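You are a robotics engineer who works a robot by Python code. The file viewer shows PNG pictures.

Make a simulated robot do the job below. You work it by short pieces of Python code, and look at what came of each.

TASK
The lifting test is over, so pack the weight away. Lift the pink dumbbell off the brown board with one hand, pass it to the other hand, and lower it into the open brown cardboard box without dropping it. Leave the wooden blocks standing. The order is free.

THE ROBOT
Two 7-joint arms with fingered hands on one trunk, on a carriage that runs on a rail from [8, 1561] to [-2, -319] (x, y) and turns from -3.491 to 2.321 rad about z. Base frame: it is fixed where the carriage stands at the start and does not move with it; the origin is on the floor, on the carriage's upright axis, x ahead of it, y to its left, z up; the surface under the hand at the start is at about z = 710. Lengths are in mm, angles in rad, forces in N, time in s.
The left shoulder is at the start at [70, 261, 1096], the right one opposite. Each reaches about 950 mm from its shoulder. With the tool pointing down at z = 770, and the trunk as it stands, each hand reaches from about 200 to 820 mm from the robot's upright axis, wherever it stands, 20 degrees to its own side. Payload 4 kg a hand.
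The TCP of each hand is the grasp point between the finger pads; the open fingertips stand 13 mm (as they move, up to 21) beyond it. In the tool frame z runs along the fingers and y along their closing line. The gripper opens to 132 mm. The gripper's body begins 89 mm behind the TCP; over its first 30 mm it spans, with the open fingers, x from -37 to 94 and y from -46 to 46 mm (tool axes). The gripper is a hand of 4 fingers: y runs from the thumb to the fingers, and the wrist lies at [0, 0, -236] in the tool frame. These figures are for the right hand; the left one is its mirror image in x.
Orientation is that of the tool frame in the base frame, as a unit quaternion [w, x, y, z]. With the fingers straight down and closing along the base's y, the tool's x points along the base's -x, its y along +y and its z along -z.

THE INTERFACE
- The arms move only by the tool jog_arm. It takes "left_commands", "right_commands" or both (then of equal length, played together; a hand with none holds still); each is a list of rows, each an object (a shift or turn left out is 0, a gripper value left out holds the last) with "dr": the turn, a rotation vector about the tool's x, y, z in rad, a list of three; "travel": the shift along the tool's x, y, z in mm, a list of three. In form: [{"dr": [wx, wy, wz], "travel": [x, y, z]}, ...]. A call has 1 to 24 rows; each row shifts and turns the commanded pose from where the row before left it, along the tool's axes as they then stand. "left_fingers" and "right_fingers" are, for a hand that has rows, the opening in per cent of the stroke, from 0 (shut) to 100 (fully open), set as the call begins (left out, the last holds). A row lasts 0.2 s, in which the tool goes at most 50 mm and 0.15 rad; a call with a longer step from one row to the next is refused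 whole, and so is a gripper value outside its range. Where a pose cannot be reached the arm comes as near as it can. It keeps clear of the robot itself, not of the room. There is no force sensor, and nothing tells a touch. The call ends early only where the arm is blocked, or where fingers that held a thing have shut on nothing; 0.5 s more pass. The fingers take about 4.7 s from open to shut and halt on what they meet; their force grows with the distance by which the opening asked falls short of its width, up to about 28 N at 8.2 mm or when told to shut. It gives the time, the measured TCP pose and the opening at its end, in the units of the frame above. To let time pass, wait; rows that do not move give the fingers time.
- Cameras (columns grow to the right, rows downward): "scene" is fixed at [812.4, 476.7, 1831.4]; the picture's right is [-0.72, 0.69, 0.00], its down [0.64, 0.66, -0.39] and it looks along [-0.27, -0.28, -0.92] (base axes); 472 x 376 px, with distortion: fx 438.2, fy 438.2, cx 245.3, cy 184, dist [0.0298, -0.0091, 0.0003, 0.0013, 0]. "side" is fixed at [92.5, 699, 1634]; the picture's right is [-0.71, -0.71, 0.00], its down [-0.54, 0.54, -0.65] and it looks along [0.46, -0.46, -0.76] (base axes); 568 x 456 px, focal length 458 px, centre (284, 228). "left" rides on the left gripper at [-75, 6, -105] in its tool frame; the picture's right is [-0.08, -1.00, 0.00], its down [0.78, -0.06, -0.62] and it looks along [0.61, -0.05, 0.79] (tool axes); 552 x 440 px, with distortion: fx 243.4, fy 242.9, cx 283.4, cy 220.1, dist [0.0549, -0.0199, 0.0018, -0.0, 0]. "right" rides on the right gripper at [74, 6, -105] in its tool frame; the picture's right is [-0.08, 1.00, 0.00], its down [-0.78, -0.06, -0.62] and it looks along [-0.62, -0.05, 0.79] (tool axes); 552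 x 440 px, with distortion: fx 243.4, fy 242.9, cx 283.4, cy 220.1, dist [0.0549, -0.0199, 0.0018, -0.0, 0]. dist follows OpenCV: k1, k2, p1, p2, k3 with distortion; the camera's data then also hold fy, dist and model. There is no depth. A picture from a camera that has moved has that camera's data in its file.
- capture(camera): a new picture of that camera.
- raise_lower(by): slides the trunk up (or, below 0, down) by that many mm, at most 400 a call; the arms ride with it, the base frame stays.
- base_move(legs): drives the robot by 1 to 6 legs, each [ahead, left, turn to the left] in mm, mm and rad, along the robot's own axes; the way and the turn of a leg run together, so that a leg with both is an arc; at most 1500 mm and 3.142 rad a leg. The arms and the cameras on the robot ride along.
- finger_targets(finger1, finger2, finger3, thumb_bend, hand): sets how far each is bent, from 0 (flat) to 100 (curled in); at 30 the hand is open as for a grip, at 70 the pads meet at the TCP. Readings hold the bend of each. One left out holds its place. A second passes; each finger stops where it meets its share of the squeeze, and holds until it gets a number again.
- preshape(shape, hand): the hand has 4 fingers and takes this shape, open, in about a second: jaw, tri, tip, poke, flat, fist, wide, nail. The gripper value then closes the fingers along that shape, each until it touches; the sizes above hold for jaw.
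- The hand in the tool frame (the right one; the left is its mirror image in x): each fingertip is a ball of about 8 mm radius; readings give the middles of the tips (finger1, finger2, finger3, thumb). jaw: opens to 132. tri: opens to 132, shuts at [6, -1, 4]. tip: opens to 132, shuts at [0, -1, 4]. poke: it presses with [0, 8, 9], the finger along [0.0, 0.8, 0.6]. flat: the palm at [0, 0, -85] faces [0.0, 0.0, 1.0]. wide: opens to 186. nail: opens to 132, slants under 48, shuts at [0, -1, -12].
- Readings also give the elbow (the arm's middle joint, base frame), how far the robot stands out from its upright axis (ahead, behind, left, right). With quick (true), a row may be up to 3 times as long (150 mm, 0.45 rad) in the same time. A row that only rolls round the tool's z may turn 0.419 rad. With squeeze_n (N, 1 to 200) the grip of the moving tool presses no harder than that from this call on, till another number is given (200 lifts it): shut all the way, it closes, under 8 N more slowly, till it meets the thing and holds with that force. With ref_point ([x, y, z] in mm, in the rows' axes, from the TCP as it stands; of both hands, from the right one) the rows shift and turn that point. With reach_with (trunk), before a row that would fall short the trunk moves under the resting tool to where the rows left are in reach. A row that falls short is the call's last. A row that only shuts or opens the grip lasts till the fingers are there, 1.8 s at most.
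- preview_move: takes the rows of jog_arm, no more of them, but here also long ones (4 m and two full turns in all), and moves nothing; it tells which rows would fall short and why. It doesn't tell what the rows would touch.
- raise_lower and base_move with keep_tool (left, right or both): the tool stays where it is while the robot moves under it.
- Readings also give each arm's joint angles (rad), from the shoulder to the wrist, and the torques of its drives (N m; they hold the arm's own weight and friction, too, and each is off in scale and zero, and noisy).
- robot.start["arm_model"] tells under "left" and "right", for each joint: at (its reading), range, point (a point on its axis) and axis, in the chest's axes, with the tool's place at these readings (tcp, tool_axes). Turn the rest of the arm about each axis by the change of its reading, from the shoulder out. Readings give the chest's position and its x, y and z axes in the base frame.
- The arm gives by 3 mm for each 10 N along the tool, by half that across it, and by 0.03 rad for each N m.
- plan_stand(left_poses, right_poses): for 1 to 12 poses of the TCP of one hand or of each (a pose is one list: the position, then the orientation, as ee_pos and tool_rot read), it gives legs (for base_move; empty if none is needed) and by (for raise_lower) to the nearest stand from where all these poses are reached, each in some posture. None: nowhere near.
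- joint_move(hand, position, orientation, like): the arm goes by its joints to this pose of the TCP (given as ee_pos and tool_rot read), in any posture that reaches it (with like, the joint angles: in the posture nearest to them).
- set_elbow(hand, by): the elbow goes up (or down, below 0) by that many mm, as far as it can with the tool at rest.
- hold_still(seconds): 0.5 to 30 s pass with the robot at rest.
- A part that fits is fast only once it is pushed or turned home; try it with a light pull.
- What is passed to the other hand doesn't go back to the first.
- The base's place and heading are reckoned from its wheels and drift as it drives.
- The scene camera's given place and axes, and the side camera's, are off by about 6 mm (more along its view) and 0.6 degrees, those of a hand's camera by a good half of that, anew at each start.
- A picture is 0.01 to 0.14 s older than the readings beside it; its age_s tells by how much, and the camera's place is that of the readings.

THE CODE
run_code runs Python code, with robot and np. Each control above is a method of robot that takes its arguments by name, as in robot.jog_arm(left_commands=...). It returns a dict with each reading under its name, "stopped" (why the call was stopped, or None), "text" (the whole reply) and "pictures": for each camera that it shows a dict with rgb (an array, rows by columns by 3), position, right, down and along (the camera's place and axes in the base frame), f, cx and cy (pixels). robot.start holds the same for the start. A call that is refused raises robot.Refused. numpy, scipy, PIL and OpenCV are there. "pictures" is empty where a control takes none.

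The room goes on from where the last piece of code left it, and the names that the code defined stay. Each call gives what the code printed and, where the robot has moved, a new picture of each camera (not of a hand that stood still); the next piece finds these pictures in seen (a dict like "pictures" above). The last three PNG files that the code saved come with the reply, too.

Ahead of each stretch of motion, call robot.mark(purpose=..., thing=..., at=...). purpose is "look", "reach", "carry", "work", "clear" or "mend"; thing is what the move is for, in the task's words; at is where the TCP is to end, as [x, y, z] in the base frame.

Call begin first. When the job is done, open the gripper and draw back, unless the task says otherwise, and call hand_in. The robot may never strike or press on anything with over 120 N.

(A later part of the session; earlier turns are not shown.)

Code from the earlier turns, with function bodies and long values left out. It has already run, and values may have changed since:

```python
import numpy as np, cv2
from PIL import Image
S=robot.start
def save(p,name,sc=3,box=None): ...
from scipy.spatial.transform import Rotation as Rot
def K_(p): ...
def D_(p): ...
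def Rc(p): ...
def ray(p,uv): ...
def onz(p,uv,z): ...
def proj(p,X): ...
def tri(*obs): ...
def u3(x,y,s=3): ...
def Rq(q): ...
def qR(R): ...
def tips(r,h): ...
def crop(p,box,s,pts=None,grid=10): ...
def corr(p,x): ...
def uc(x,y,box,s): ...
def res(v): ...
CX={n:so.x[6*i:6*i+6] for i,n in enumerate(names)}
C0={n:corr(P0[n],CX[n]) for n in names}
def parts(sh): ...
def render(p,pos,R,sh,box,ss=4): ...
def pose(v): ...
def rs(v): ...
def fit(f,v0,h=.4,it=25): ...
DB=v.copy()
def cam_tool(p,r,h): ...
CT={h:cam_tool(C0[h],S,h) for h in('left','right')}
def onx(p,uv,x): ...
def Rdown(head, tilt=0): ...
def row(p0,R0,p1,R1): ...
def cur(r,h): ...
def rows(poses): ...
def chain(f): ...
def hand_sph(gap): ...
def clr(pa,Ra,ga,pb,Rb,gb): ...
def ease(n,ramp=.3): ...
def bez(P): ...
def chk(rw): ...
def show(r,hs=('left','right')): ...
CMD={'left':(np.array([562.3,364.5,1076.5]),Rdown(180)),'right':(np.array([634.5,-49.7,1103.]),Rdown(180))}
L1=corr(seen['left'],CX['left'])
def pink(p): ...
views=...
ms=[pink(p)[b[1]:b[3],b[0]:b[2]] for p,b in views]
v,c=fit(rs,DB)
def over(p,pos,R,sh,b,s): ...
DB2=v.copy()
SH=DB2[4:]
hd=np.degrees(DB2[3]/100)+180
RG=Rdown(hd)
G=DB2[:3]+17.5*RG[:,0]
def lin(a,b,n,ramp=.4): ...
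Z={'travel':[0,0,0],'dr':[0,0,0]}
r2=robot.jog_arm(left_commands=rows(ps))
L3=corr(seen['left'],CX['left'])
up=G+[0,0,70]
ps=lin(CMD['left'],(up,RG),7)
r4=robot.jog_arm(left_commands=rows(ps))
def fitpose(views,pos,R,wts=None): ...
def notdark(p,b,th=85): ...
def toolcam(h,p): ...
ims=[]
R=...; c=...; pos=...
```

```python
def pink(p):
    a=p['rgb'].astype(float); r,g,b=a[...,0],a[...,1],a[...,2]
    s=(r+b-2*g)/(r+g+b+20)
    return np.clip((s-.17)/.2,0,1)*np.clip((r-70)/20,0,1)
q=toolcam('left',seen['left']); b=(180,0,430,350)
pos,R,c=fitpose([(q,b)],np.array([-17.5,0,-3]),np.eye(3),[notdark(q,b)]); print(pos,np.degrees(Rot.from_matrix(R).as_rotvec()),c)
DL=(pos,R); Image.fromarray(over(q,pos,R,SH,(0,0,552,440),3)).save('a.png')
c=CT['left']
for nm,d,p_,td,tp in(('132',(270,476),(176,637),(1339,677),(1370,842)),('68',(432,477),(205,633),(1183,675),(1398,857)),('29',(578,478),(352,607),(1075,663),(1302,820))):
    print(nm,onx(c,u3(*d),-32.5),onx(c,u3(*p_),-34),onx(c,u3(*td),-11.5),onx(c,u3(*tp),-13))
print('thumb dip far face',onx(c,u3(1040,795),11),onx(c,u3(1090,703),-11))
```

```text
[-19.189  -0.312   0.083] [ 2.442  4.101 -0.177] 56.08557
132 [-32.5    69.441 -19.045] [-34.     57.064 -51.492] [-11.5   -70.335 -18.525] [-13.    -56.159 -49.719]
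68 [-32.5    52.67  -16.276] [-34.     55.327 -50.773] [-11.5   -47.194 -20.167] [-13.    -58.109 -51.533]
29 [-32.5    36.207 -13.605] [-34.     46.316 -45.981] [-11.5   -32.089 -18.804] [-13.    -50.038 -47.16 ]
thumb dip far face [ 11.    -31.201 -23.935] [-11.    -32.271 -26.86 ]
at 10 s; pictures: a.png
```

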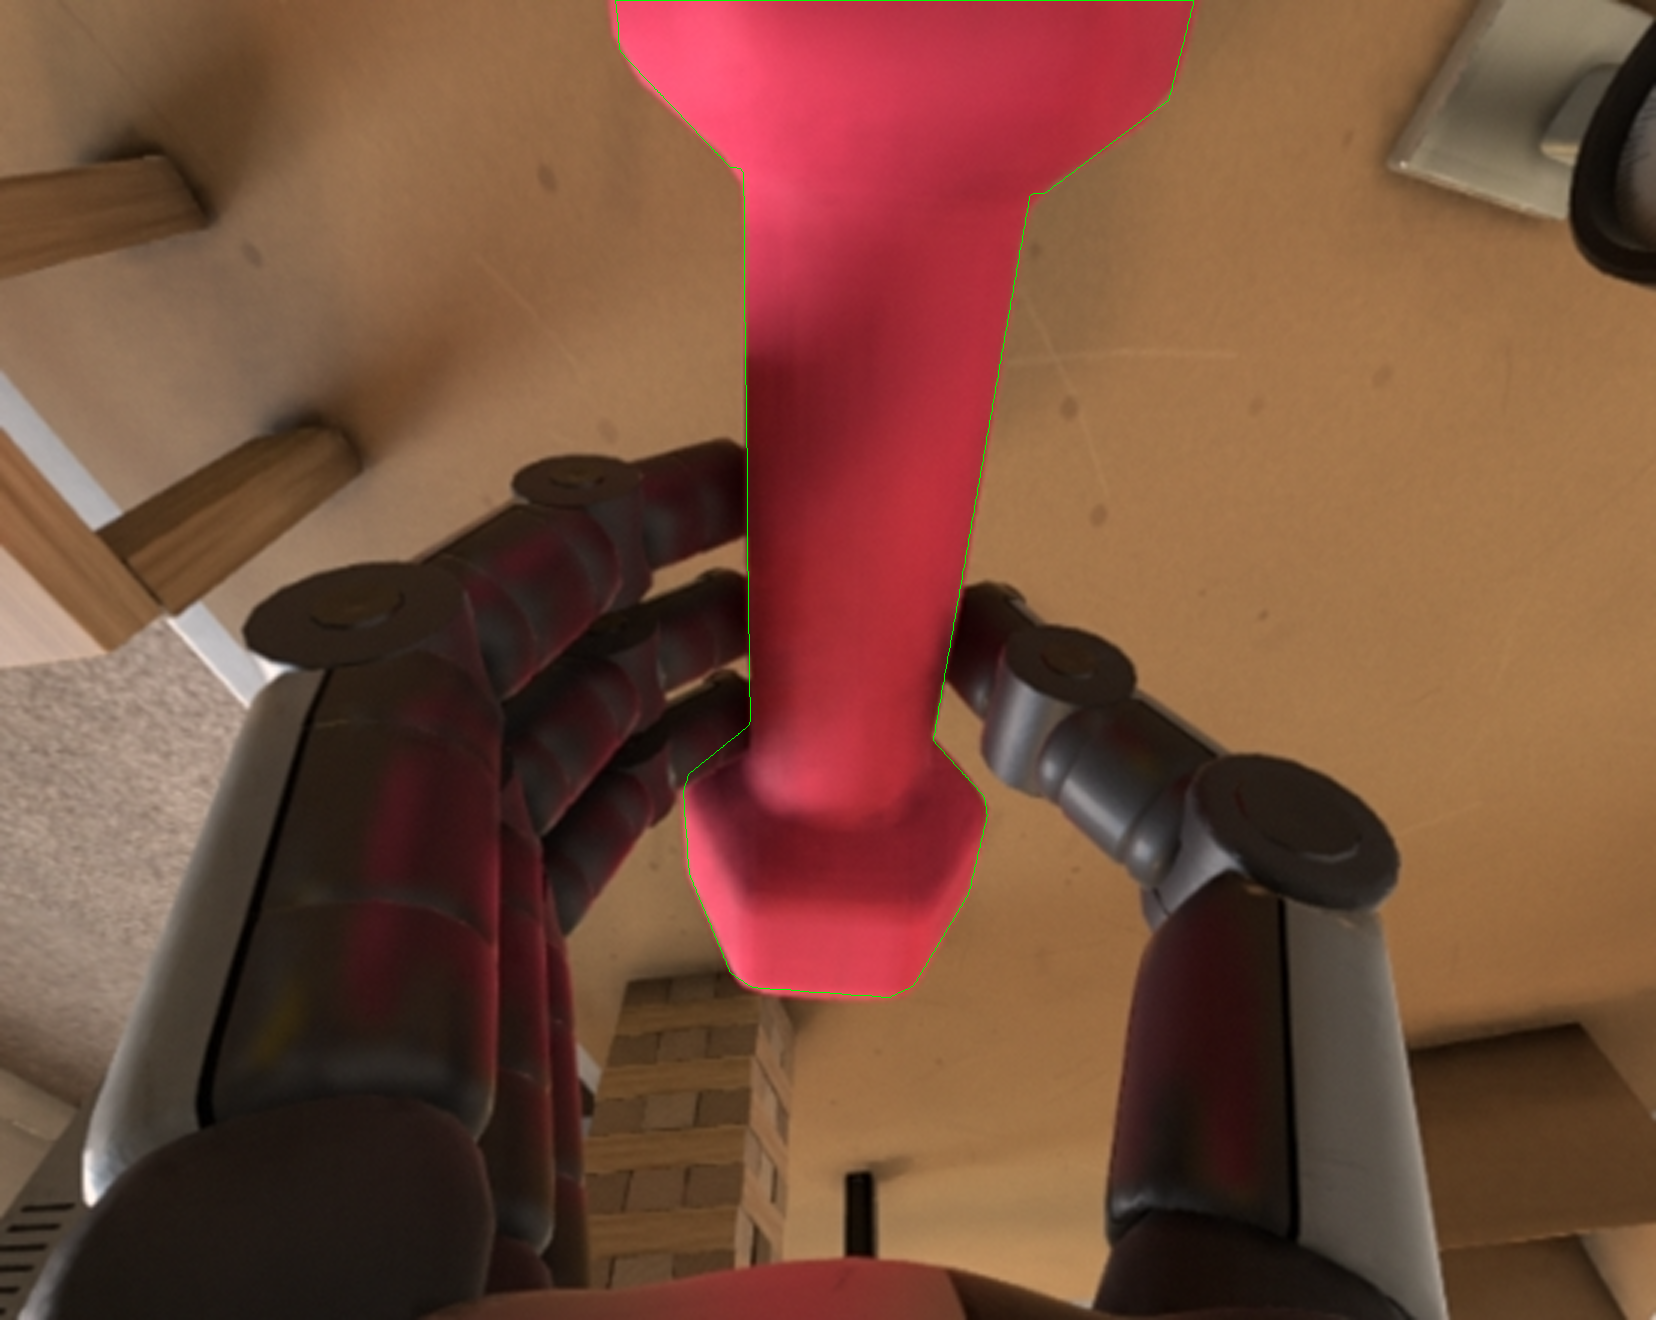

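```python
def hand_sph(gap):
    t=(gap-28)/40
    F=np.array([[33,-88],[46.3,-46],[36,-14],[21,5]])*(1-t)+t*np.array([[33,-88],[55.3,-51],[52.5,-16.3],[42,5]])
    Tm=np.array([[-33,-88],[-50,-47],[-32,-19],[-23,3.5]])*(1-t)+t*np.array([[-33,-88],[-58,-51.5],[-47,-20],[-44.4,3.7]])
    out=[];lab=[]
    for n,x,P,rad in(('f',23,F,(11,10.5,9.5,8)),('f',0,F,(11,10.5,9.5,8)),('f',-23,F,(11,10.5,9.5,8)),('t',0,Tm,(13,13,11.5,9.5))):
        for i in range(3):
            for s in np.linspace(0,1,8):
                q=P[i]*(1-s)+P[i+1]*s; out.append([x,q[0],q[1],rad[i]*(1-s)+rad[i+1]*s]);lab.append(n)
    for x in np.linspace(-25,25,5):
        for y in np.linspace(-32,32,7):
            for z in(-99,-120): out.append([x,y,z,14]);lab.append('p')
    return np.array(out),np.array(lab)
for tl in(30,32.5,35,37.5,40):
    for dep in (4,7):
      RL=Rdown(180,tl);RR=Rdown(0,tl); pa=np.array([-19,0,0])+1.4*RL[:,2];pb=np.array([15,0,0])+dep*RR[:,2]
      RL=RL@Rot.from_euler('y',-4,degrees=True).as_matrix()
      cs=[clr(pa,RL,28,pb-s*RR[:,2],RR,54) for s in range(0,80,5)]+[clr(pa,RL,28,pb,RR,g) for g in(28,40,48)]+[clr(pa-s*RL[:,2],RL,54,pb,RR,28) for s in range(0,80,5)]
      print(tl,dep,{k:round(float(min(c[k] for c in cs)),1) for k in cs[0]})
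AM=S['arm_model']
def fk(h,q):
    m=AM[h]; R=np.eye(3); t=np.zeros(3); pts=[];ax=[]
    for i in range(7):
        p=R@np.array(m['point'][i])+t; a=R@np.array(m['axis'][i]); a/=np.linalg.norm(a); pts.append(p);ax.append(a)
        Q=Rot.from_rotvec(a*(q[i]-m['at'][i])).as_matrix(); R=Q@R; t=Q@(t-p)+p
    c=np.array([0,0,1096.5])
    return R@np.array(m['tcp'])+t+c,R@np.array(m['tool_axes']).T,np.array(pts)+c,np.array(ax)
def sim(h,q,ps):
    q=np.array(q,float); rg=np.array(AM[h]['range']); out=[]
    for p,R in ps:
        for _ in range(60):
            x,Rx,pts,ax=fk(h,q); e=np.r_[(p-x)/300,Rot.from_matrix(R@Rx.T).as_rotvec()]
            J=np.vstack([np.cross(ax,x-pts).T/300,ax.T]); q=np.clip(q+.6*J.T@np.linalg.solve(J@J.T+1e-4*np.eye(6),e),rg[:,0],rg[:,1])
        out.append((q.copy(),pts[3],pts[5],np.linalg.norm(e)))
    return out
TL=36.5
H=np.array([600,110,930.]); RL=Rdown(180,TL); RR=Rdown(0,TL)
pL=H-RL@DL[0]; pR=H+[15,0,0]-85*RR[:,2]
fl=bez([CMD['left'][0],CMD['left'][0]+[10,-30,90],pL+[-10,170,0],pL])
fr=bez([CMD['right'][0],np.array([625,-50,1040.]),pR])
n=24
psl=[(fl(s),Rdown(hd+(180-hd)*a,TL*a)) for s in ease(n) for a in [s*s*(3-2*s)]]
psr=[(fr(s),Rdown(180+180*a,TL*s)) for s,a in zip(ease(n),ease(n,.12))]
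print(chk(rows(psl)),chk(rows(psr)))
for h,ps in(('left',psl),('right',psr)):
    for (q,e,w,er),p in list(zip(sim(h,r4[h+'_joint angles'],ps),ps))[::3]: print(h,p[0].round(),q,e.round(),w.round(),round(er,4))
print(robot.preview_move(left_commands=rows(psl),right_commands=rows(psr))['text'])
```

```text
30 4 {'ff': 14.7, 'tt': 12.9, 'ft': 0.1, 'tf': 2.0, 'tp': -8.9, 'pt': -5.3, 'pp': 13.4}
30 7 {'ff': 13.6, 'tt': 12.8, 'ft': -2.0, 'tf': 2.7, 'tp': -10.4, 'pt': -5.3, 'pp': 12.2}
32.5 4 {'ff': 13.3, 'tt': 12.5, 'ft': 2.5, 'tf': 4.7, 'tp': -4.7, 'pt': -0.5, 'pp': 22.0}
32.5 7 {'ff': 12.1, 'tt': 12.5, 'ft': 0.1, 'tf': 5.4, 'tp': -6.8, 'pt': -0.5, 'pp': 20.6}
35 4 {'ff': 11.8, 'tt': 12.2, 'ft': 4.3, 'tf': 7.2, 'tp': -0.2, 'pt': 4.4, 'pp': 30.6}
35 7 {'ff': 10.5, 'tt': 12.2, 'ft': 1.9, 'tf': 7.2, 'tp': -2.6, 'pt': 4.4, 'pp': 29.0}
37.5 4 {'ff': 10.3, 'tt': 12.0, 'ft': 6.2, 'tf': 8.8, 'tp': 4.1, 'pt': 9.0, 'pp': 39.0}
37.5 7 {'ff': 9.0, 'tt': 11.9, 'ft': 3.7, 'tf': 8.9, 'tp': 1.5, 'pt': 9.0, 'pp': 37.3}
40 4 {'ff': 8.8, 'tt': 11.7, 'ft': 8.0, 'tf': 10.5, 'tp': 8.1, 'pt': 13.2, 'pp': 47.3}
40 7 {'ff': 7.4, 'tt': 11.6, 'ft': 5.6, 'tf': 10.5, 'tp': 5.4, 'pt': 13.2, 'pp': 45.5}
(np.float64(24.50756230654272), np.float64(0.11690064243814514)) (np.float64(8.621680051337522), np.float64(0.14704556830005056))
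left [487. 524. 807.] [ 1.542  1.376 -1.684  1.57  -1.576  1.43  -0.051] [ 173.  621. 1090.] [ 487.  524. 1043.] 0.0
left [491. 514. 827.] [ 1.574  1.367 -1.665  1.59  -1.572  1.475 -0.033] [ 176.  620. 1094.] [ 489.  514. 1064.] 0.0
left [505. 470. 865.] [ 1.626  1.323 -1.626  1.659 -1.556  1.512 -0.026] [ 192.  615. 1101.] [ 493.  474. 1101.] 0.0
left [524. 405. 892.] [ 1.644  1.264 -1.587  1.733 -1.518  1.451 -0.133] [ 212.  607. 1106.] [ 491.  428. 1125.] 0.0
left [543. 336. 910.] [ 1.619  1.196 -1.548  1.753 -1.43   1.335 -0.361] [ 235.  596. 1105.] [ 497.  394. 1134.] 0.0
left [559. 265. 921.] [ 1.561  1.093 -1.507  1.699 -1.294  1.246 -0.647] [ 269.  577. 1096.] [ 522.  364. 1132.] 0.0
left [572. 193. 927.] [ 1.505  0.945 -1.472  1.604 -1.175  1.22  -0.868] [ 313.  545. 1083.] [ 557.  322. 1125.] 0.0
left [579. 133. 930.] [ 1.488  0.812 -1.463  1.54  -1.14   1.205 -0.92 ] [ 348.  510. 1077.] [ 578.  273. 1120.] 0.0
left [581. 110. 930.] [ 1.491  0.763 -1.467  1.526 -1.147  1.189 -0.896] [ 360.  496. 1077.] [ 581.  251. 1120.] 0.0
right [ 634.  -50. 1103.] [ 1.842  0.11  -1.272  0.788 -1.605  1.992  2.282] [ 428. -272. 1205.] [ 634.  -50. 1339.] 0.0
right [ 633.  -49. 1095.] [ 1.837  0.109 -1.289  0.812 -1.618  1.99   2.013] [ 428. -272. 1203.] [ 631.  -42. 1331.] 0.0
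right [ 630.  -44. 1075.] [ 1.821  0.124 -1.322  0.927 -1.656  1.953  1.655] [ 430. -277. 1196.] [ 612.  -23. 1310.] 0.0
right [ 626.  -30. 1053.] [ 1.798  0.159 -1.345  1.102 -1.705  1.861  1.344] [ 432. -290. 1187.] [ 580.   -9. 1284.] 0.0
right [ 623.  -12. 1036.] [ 1.763  0.214 -1.344  1.278 -1.748  1.724  1.036] [ 432. -311. 1174.] [ 549.  -12. 1260.] 0.0
right [ 620.   10. 1022.] [ 1.702  0.282 -1.317  1.408 -1.763  1.554  0.686] [ 432. -335. 1152.] [ 533.  -30. 1237.] 0.0
right [ 618.   33. 1010.] [ 1.607  0.335 -1.265  1.446 -1.706  1.385  0.248] [ 431. -355. 1119.] [ 541.  -57. 1215.] 0.0
right [ 616.   52. 1001.] [ 1.501  0.327 -1.194  1.344 -1.542  1.32  -0.302] [ 432. -353. 1083.] [ 578.  -77. 1196.] 0.0
right [615.  59. 998.] [ 1.462  0.273 -1.155  1.195 -1.415  1.39  -0.683] [ 436. -334. 1069.] [ 615.  -81. 1188.] 0.0
every row is in reach
left fingertips at the last pose, as now bent (base frame): [[604.0, 125.0, 912.0], [581.0, 124.0, 914.0], [558.0, 124.0, 914.0], [581.0, 90.0, 941.0]]
right fingertips at the last pose, as now bent (base frame): [[638.0, 3.0, 950.0], [615.0, 3.0, 950.0], [592.0, 3.0, 950.0], [615.0, 122.0, 1040.0]]
at 10 s; pictures: scene, side
```

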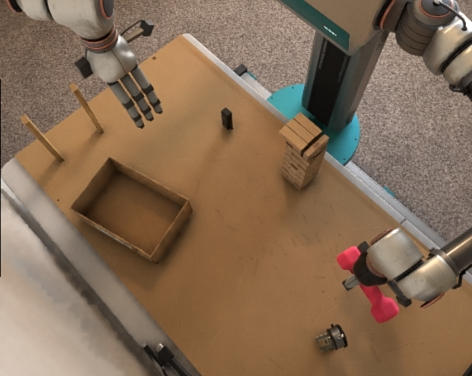

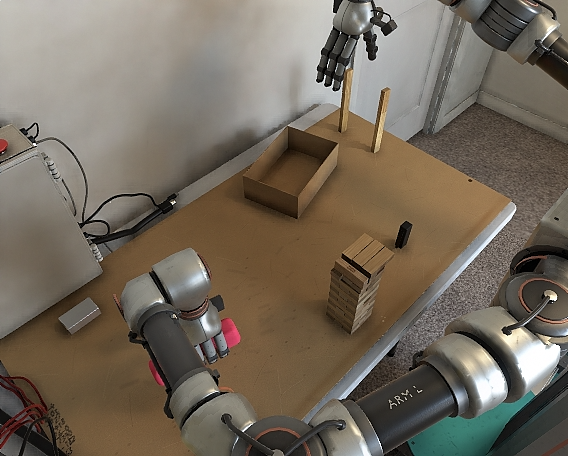

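```python
TL=40
H=np.array([600,120,930.]); RL=Rdown(180,TL); RR=Rdown(0,TL)
pL=H-RL@DL[0]; pR=H+[15,0,0]-95*RR[:,2]
fl=bez([CMD['left'][0],CMD['left'][0]+[10,-40,90],pL+[0,170,0],pL])
fr=bez([CMD['right'][0],np.array([625,-50,1040.]),pR])
psl=[(fl(s),Rdown(hd+(180-hd)*a,TL*a)) for s in ease(n) for a in [s*s*(3-2*s)]]
psr=[(fr(s),Rdown(180+180*a,TL*s)) for s,a in zip(ease(n),ease(n,.11))]
print(chk(rows(psl)),chk(rows(psr)))
mc=min(min(clr(*a,28,*b,60).values()) for a,b in zip(psl,psr)); print('hand gap',mc)
pv=robot.preview_move(left_commands=rows(psl),right_commands=rows(psr))['text']; print(pv)
if pv.startswith('every row') and mc>15:
    robot.mark(purpose='carry',thing='pink dumbbell',at=[float(a) for a in pL])
    r5=robot.jog_arm(left_commands=rows(psl),right_commands=rows(psr),right_fingers=41); CMD['left']=psl[-1]; CMD['right']=psr[-1]; show(r5)
```

```text
(np.float64(23.98009143621227), np.float64(0.11908575323810171)) (np.float64(8.468399419938338), np.float64(0.14669603566307796))
hand gap 25.93946568444857
every row is in reach
left fingertips at the last pose, as now bent (base frame): [[604.0, 134.0, 912.0], [581.0, 133.0, 913.0], [558.0, 133.0, 913.0], [581.0, 101.0, 943.0]]
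right fingertips at the last pose, as now bent (base frame): [[638.0, 5.0, 952.0], [615.0, 5.0, 952.0], [592.0, 5.0, 952.0], [615.0, 119.0, 1048.0]]
stopped None t 14.8 chest [1.8, -0.6, 1094.8]
left [580.8 119.5 930.7] err [-0.011 -0.792  0.837] rot err [-0.    -0.003 -0.003]
   grip_width 28.0
   bend [62.0, 62.0, 62.0, 61.0]
   fingertips [[-22.7, 22.7, 4.5], [0.1, 22.0, 5.4], [23.0, 21.1, 5.0], [0.1, -22.7, 3.1]]
   joint angles [1.503, 0.808, -1.511, 1.538, -1.063, 1.134, -0.965]
   joint torques [26.97, 2.08, 14.39, 0.02, 2.77, -1.0, -0.34]
   elbow [347.7, 508.1, 1078.3]
right [ 615.7   59.  1001.9] err [ 0.7    0.065 -0.874] rot err [-0.    -0.001 -0.004]
   grip_width 53.3
   bend [54.0, 54.0, 54.0, 54.0]
   fingertips [[23.2, 34.4, 4.6], [0.1, 33.1, 5.7], [-23.5, 33.5, 4.9], [-0.6, -35.7, 3.9]]
   joint angles [1.504, 0.325, -1.262, 1.222, -1.283, 1.278, -0.717]
   joint torques [22.32, -1.89, 7.29, -0.37, 1.12, -0.8, -0.36]
   elbow [433.6, -350.3, 1079.7]
at 15 s; pictures: scene, right, left, side
```

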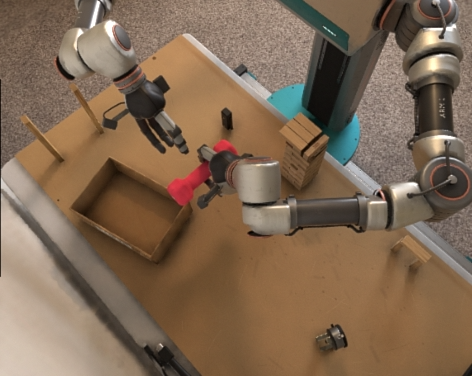

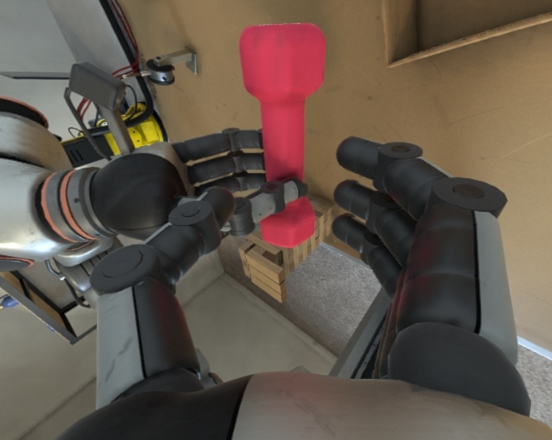

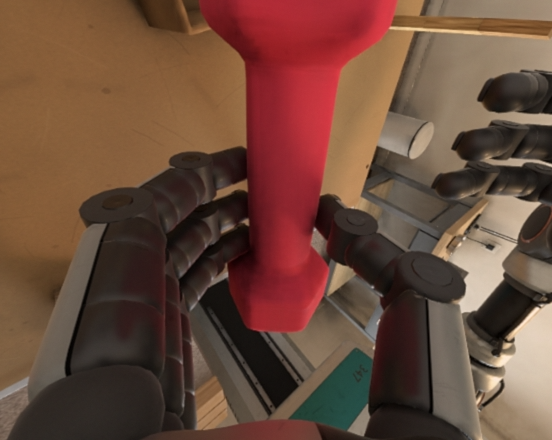

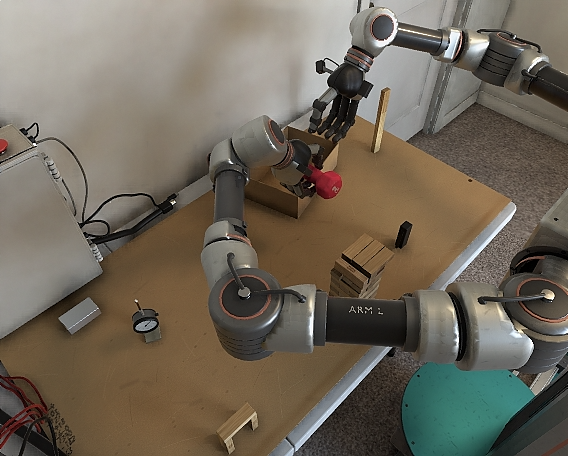

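```python
def wcam(h,p,pose_):
    q=dict(CT[h]); q['rgb']=p['rgb']; x,R=pose_; q['position']=x+R@q['position']
    for k in('right','down','along'): q[k]=R@q[k]
    return q
def notdark(p,b,th=75):
    a=p['rgb'][b[1]:b[3],b[0]:b[2]].astype(float); d=((a[...,0]<th)|(a[...,0]<1.25*a[...,2])).astype(np.uint8)
    return 1-cv2.dilate(d,np.ones((5,5),np.uint8))
ql=wcam('left',seen['left'],cur(r5,'left')); qr=wcam('right',seen['right'],cur(r5,'right'))
bl_=(180,0,430,350); br=(220,10,345,260)
pl_,Rl_=cur(r5,'left'); p0,R0=pl_+Rl_@DL[0],Rl_@DL[1]
for vs in([(ql,bl_)],[(qr,br)],[(ql,bl_),(qr,br)]):
    pos,R,c=fitpose(vs,p0,R0,[notdark(*a) for a in vs]); print(pos,R[:,0],c,'in left',Rl_.T@(pos-pl_),np.degrees(Rot.from_matrix(Rl_.T@R).as_rotvec()))
DW=(pos,R)
im=over(qr,pos,R,SH,(0,0,552,440),3)
for u,v in proj(qr,tips(r5,'left')): cv2.circle(im,(int(u*3+1),int(v*3+1)),4,(255,255,0),-1)
Image.fromarray(im).save('a.png')
im=over(ql,pos,R,SH,(0,0,552,440),3)
for u,v in proj(ql,tips(r5,'right')): cv2.circle(im,(int(u*3+1),int(v*3+1)),4,(255,255,0),-1)
Image.fromarray(im).save('b.png')
save(seen['side'],'c.png',8,(260,90,380,220))
```

```text
[600.082 119.943 930.698] [-0.998  0.031  0.05 ] 76.04314 in left [-19.283   0.282  -0.22 ] [ 2.097  3.523 -0.4  ]
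[601.795 119.406 932.753] [-0.998  0.007  0.058] 22.676394 in left [-20.996  -1.456  -1.445] [ 2.425  2.982 -1.721]
[600.966 120.515 931.481] [-0.999  0.019  0.044] 262.70117 in left [-20.171   0.214  -1.185] [ 1.823  2.836 -0.646]
at 15 s; pictures: a.png, b.png, c.png
```

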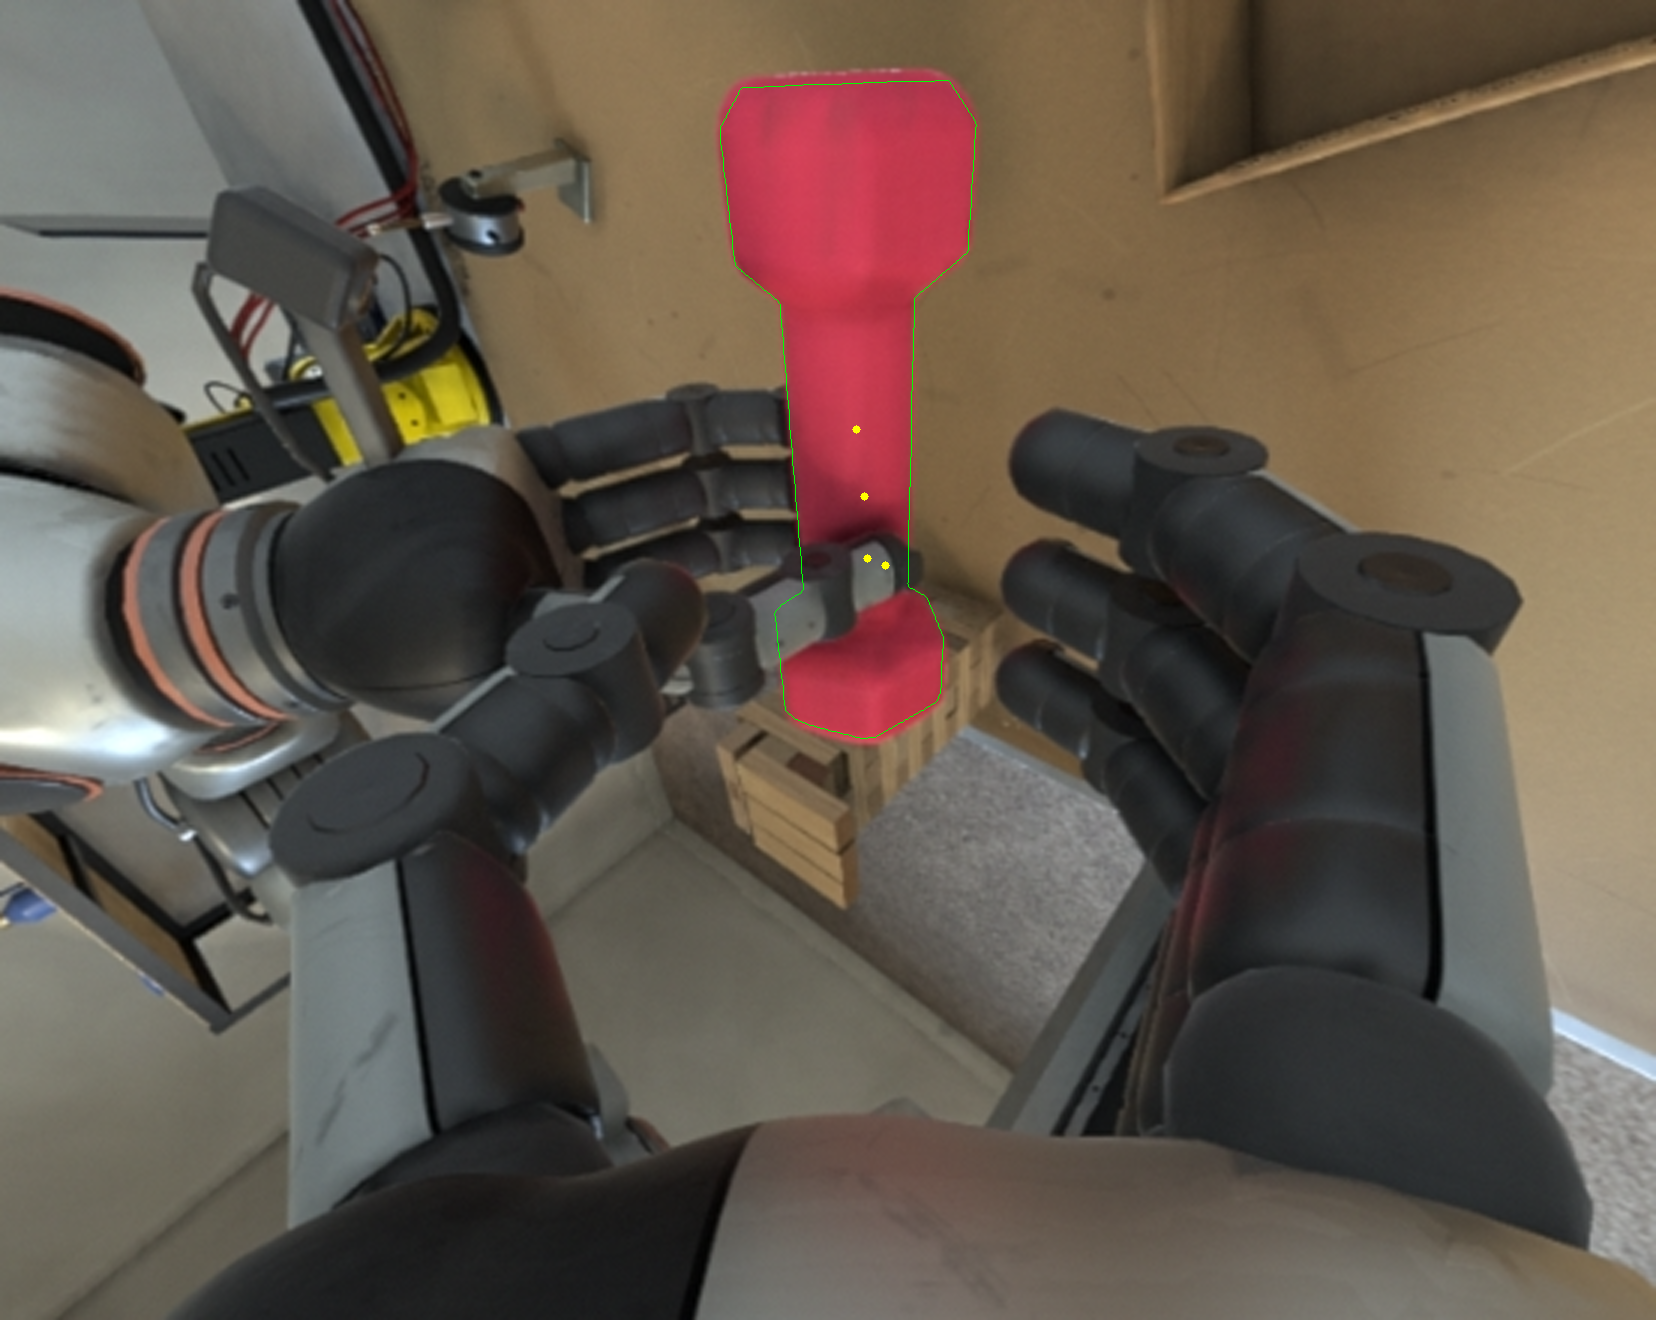

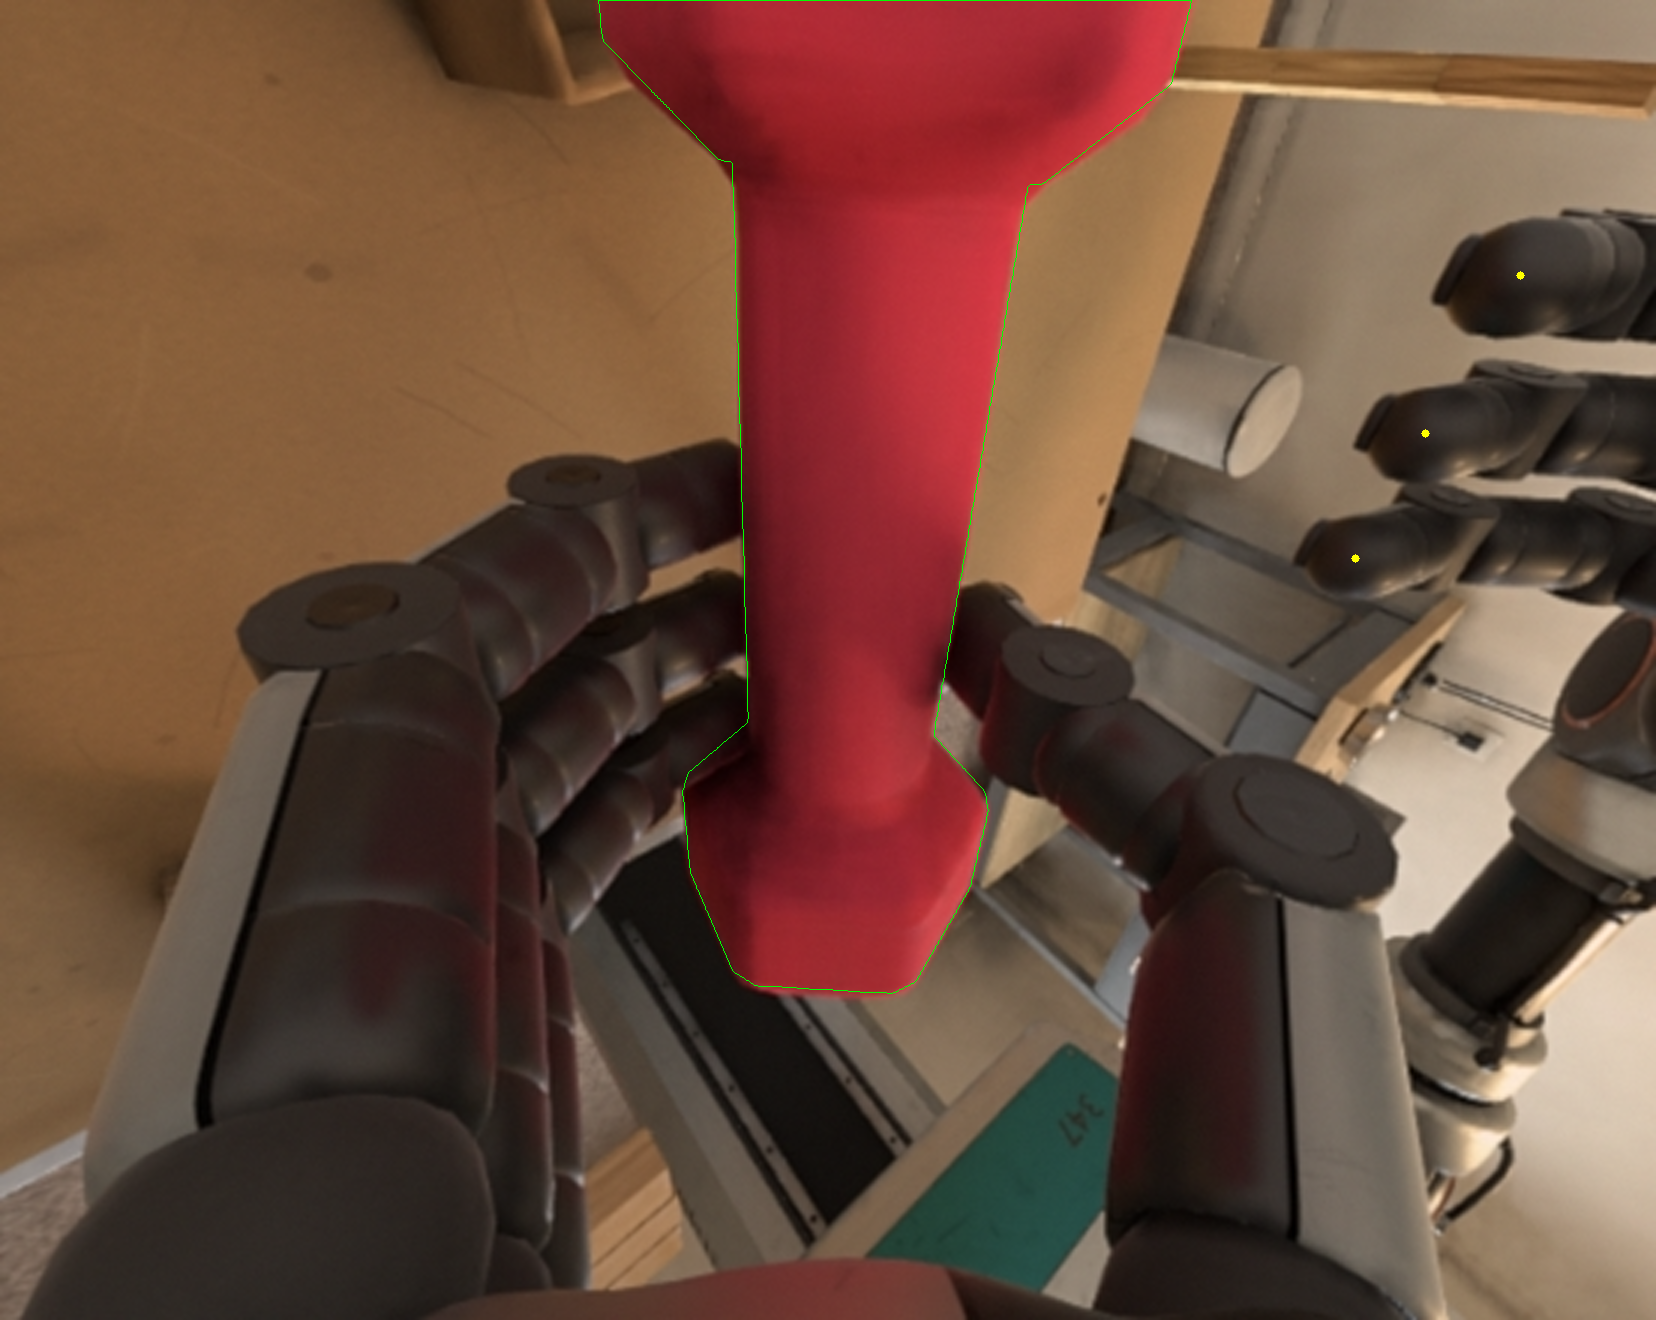

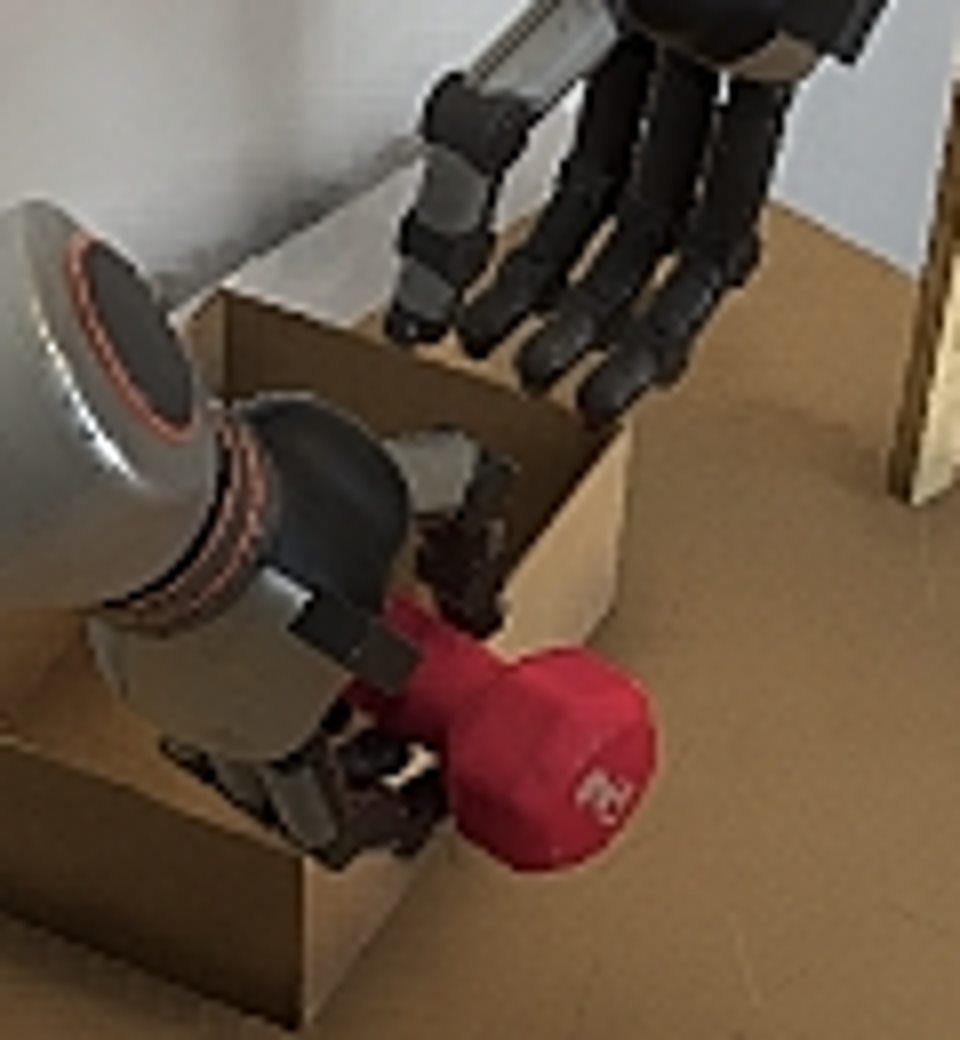

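```python
Dc=np.array([600.6,120.2,931.2]); ax=np.array([.998,-.022,-.05]); ax/=np.linalg.norm(ax)
z=RR[:,2]-ax*(ax@RR[:,2]); z/=np.linalg.norm(z); RR2=np.c_[ax,np.cross(z,ax),z]
GR=Dc+RR2@np.array([14,.7,3.5])
ps=lin(CMD['right'],(GR,RR2),9)
cs=[clr(*cur(r5,'left'),28,*a,54) for a in ps]+[clr(*cur(r5,'left'),28,GR,RR2,28)]
print(GR,{k:round(float(min(c[k] for c in cs)),1) for k in cs[0]})
pv=robot.preview_move(right_commands=rows(ps))['text']; print(pv)
if pv.startswith('every row') and min(min(c.values()) for c in cs)>4:
    robot.mark(purpose='reach',thing='pink dumbbell',at=[float(a) for a in GR])
    r6=robot.jog_arm(right_commands=rows(ps)); CMD['right']=ps[-1]; show(r6)
```

```text
[614.46  121.609 927.373] {'ff': 9.1, 'tt': 11.0, 'ft': 8.1, 'tf': 11.2, 'tp': 13.6, 'pt': 12.5, 'pp': 47.8}
every row is in reach
right fingertips at the last pose, as now bent (base frame): [[636.0, 98.0, 901.0], [613.0, 99.0, 902.0], [590.0, 99.0, 903.0], [616.0, 152.0, 948.0]]
stopped None t 17.5 chest [2.0, -0.5, 1094.8]
left [580.9 119.8 930.6] err [ 0.089 -0.492  0.737] rot err [-0.    -0.003 -0.003]
   grip_width 28.0
   bend [62.0, 62.0, 62.0, 61.0]
   fingertips [[-22.7, 22.7, 4.5], [0.1, 22.0, 5.4], [23.0, 21.1, 5.0], [0.1, -22.7, 3.1]]
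   joint angles [1.503, 0.808, -1.511, 1.538, -1.063, 1.134, -0.965]
   joint torques [27.18, 1.65, 14.06, -0.32, 2.69, -1.08, -0.27]
   elbow [347.7, 508.1, 1078.3]
right [612.7 120.2 928.1] err [-1.76  -1.409  0.727] rot err [-0.001  0.002 -0.005]
   grip_width 53.3
   bend [54.0, 54.0, 54.0, 54.0]
   fingertips [[23.2, 34.4, 4.6], [0.1, 33.1, 5.7], [-23.5, 33.5, 4.9], [-0.6, -35.7, 3.9]]
   joint angles [1.414, 0.192, -1.319, 1.129, -1.339, 1.173, -0.7]
   joint torques [23.97, -1.76, 7.54, 0.28, 0.97, -0.84, -0.36]
   elbow [439.1, -300.9, 1041.8]
at 17 s; pictures: scene, right, side
```

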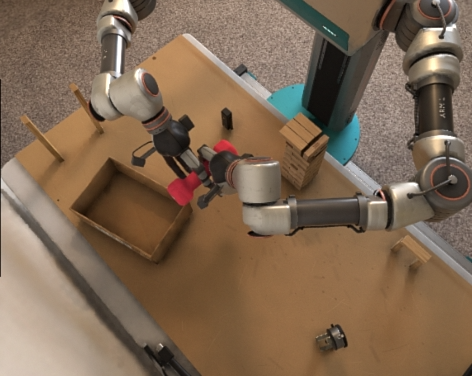

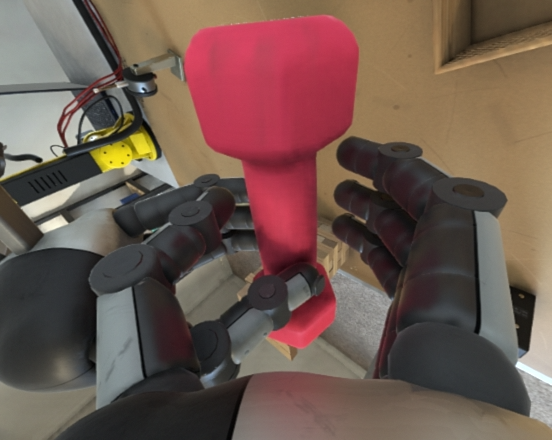

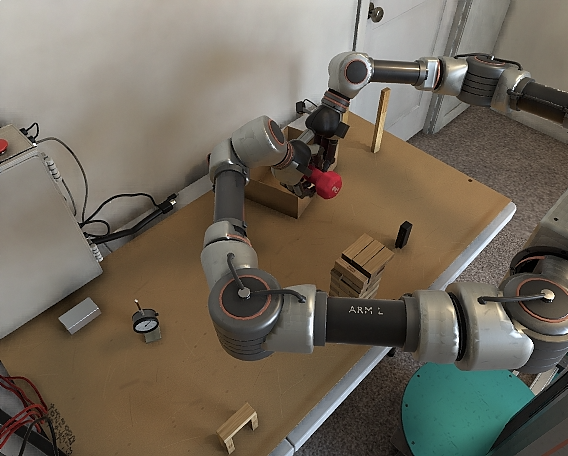

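```python
cl=robot.capture(camera='left')['pictures']['left']
ql=wcam('left',cl,cur(r6,'left')); qr=wcam('right',seen['right'],cur(r6,'right')); br=(170,0,380,360)
pr_,Rr_=cur(r6,'right')
for vs in([(ql,bl_)],[(qr,br)]):
    pos,R,c=fitpose(vs,*DW,[notdark(*a) for a in vs]); print(pos,R[:,0],c,'in right',Rr_.T@(pos-pr_),Rr_.T@R[:,0])
Image.fromarray(over(qr,pos,R,SH,(0,0,552,440),3)).save('a.png')
Image.fromarray(crop(ql,(0,0,552,440),3,proj(ql,tips(r6,'right')))).save('b.png')
```

```text
[600.349 120.291 930.721] [-0.998  0.03   0.051] 99.42972 in right [-12.456  -1.205  -1.674] [-1.    -0.011  0.003]
[600.872 117.786 933.603] [-0.999  0.026  0.034] 122.49831 in right [-12.016  -1.159  -5.503] [-1.     0.003  0.013]
at 17 s; pictures: a.png, b.png
```

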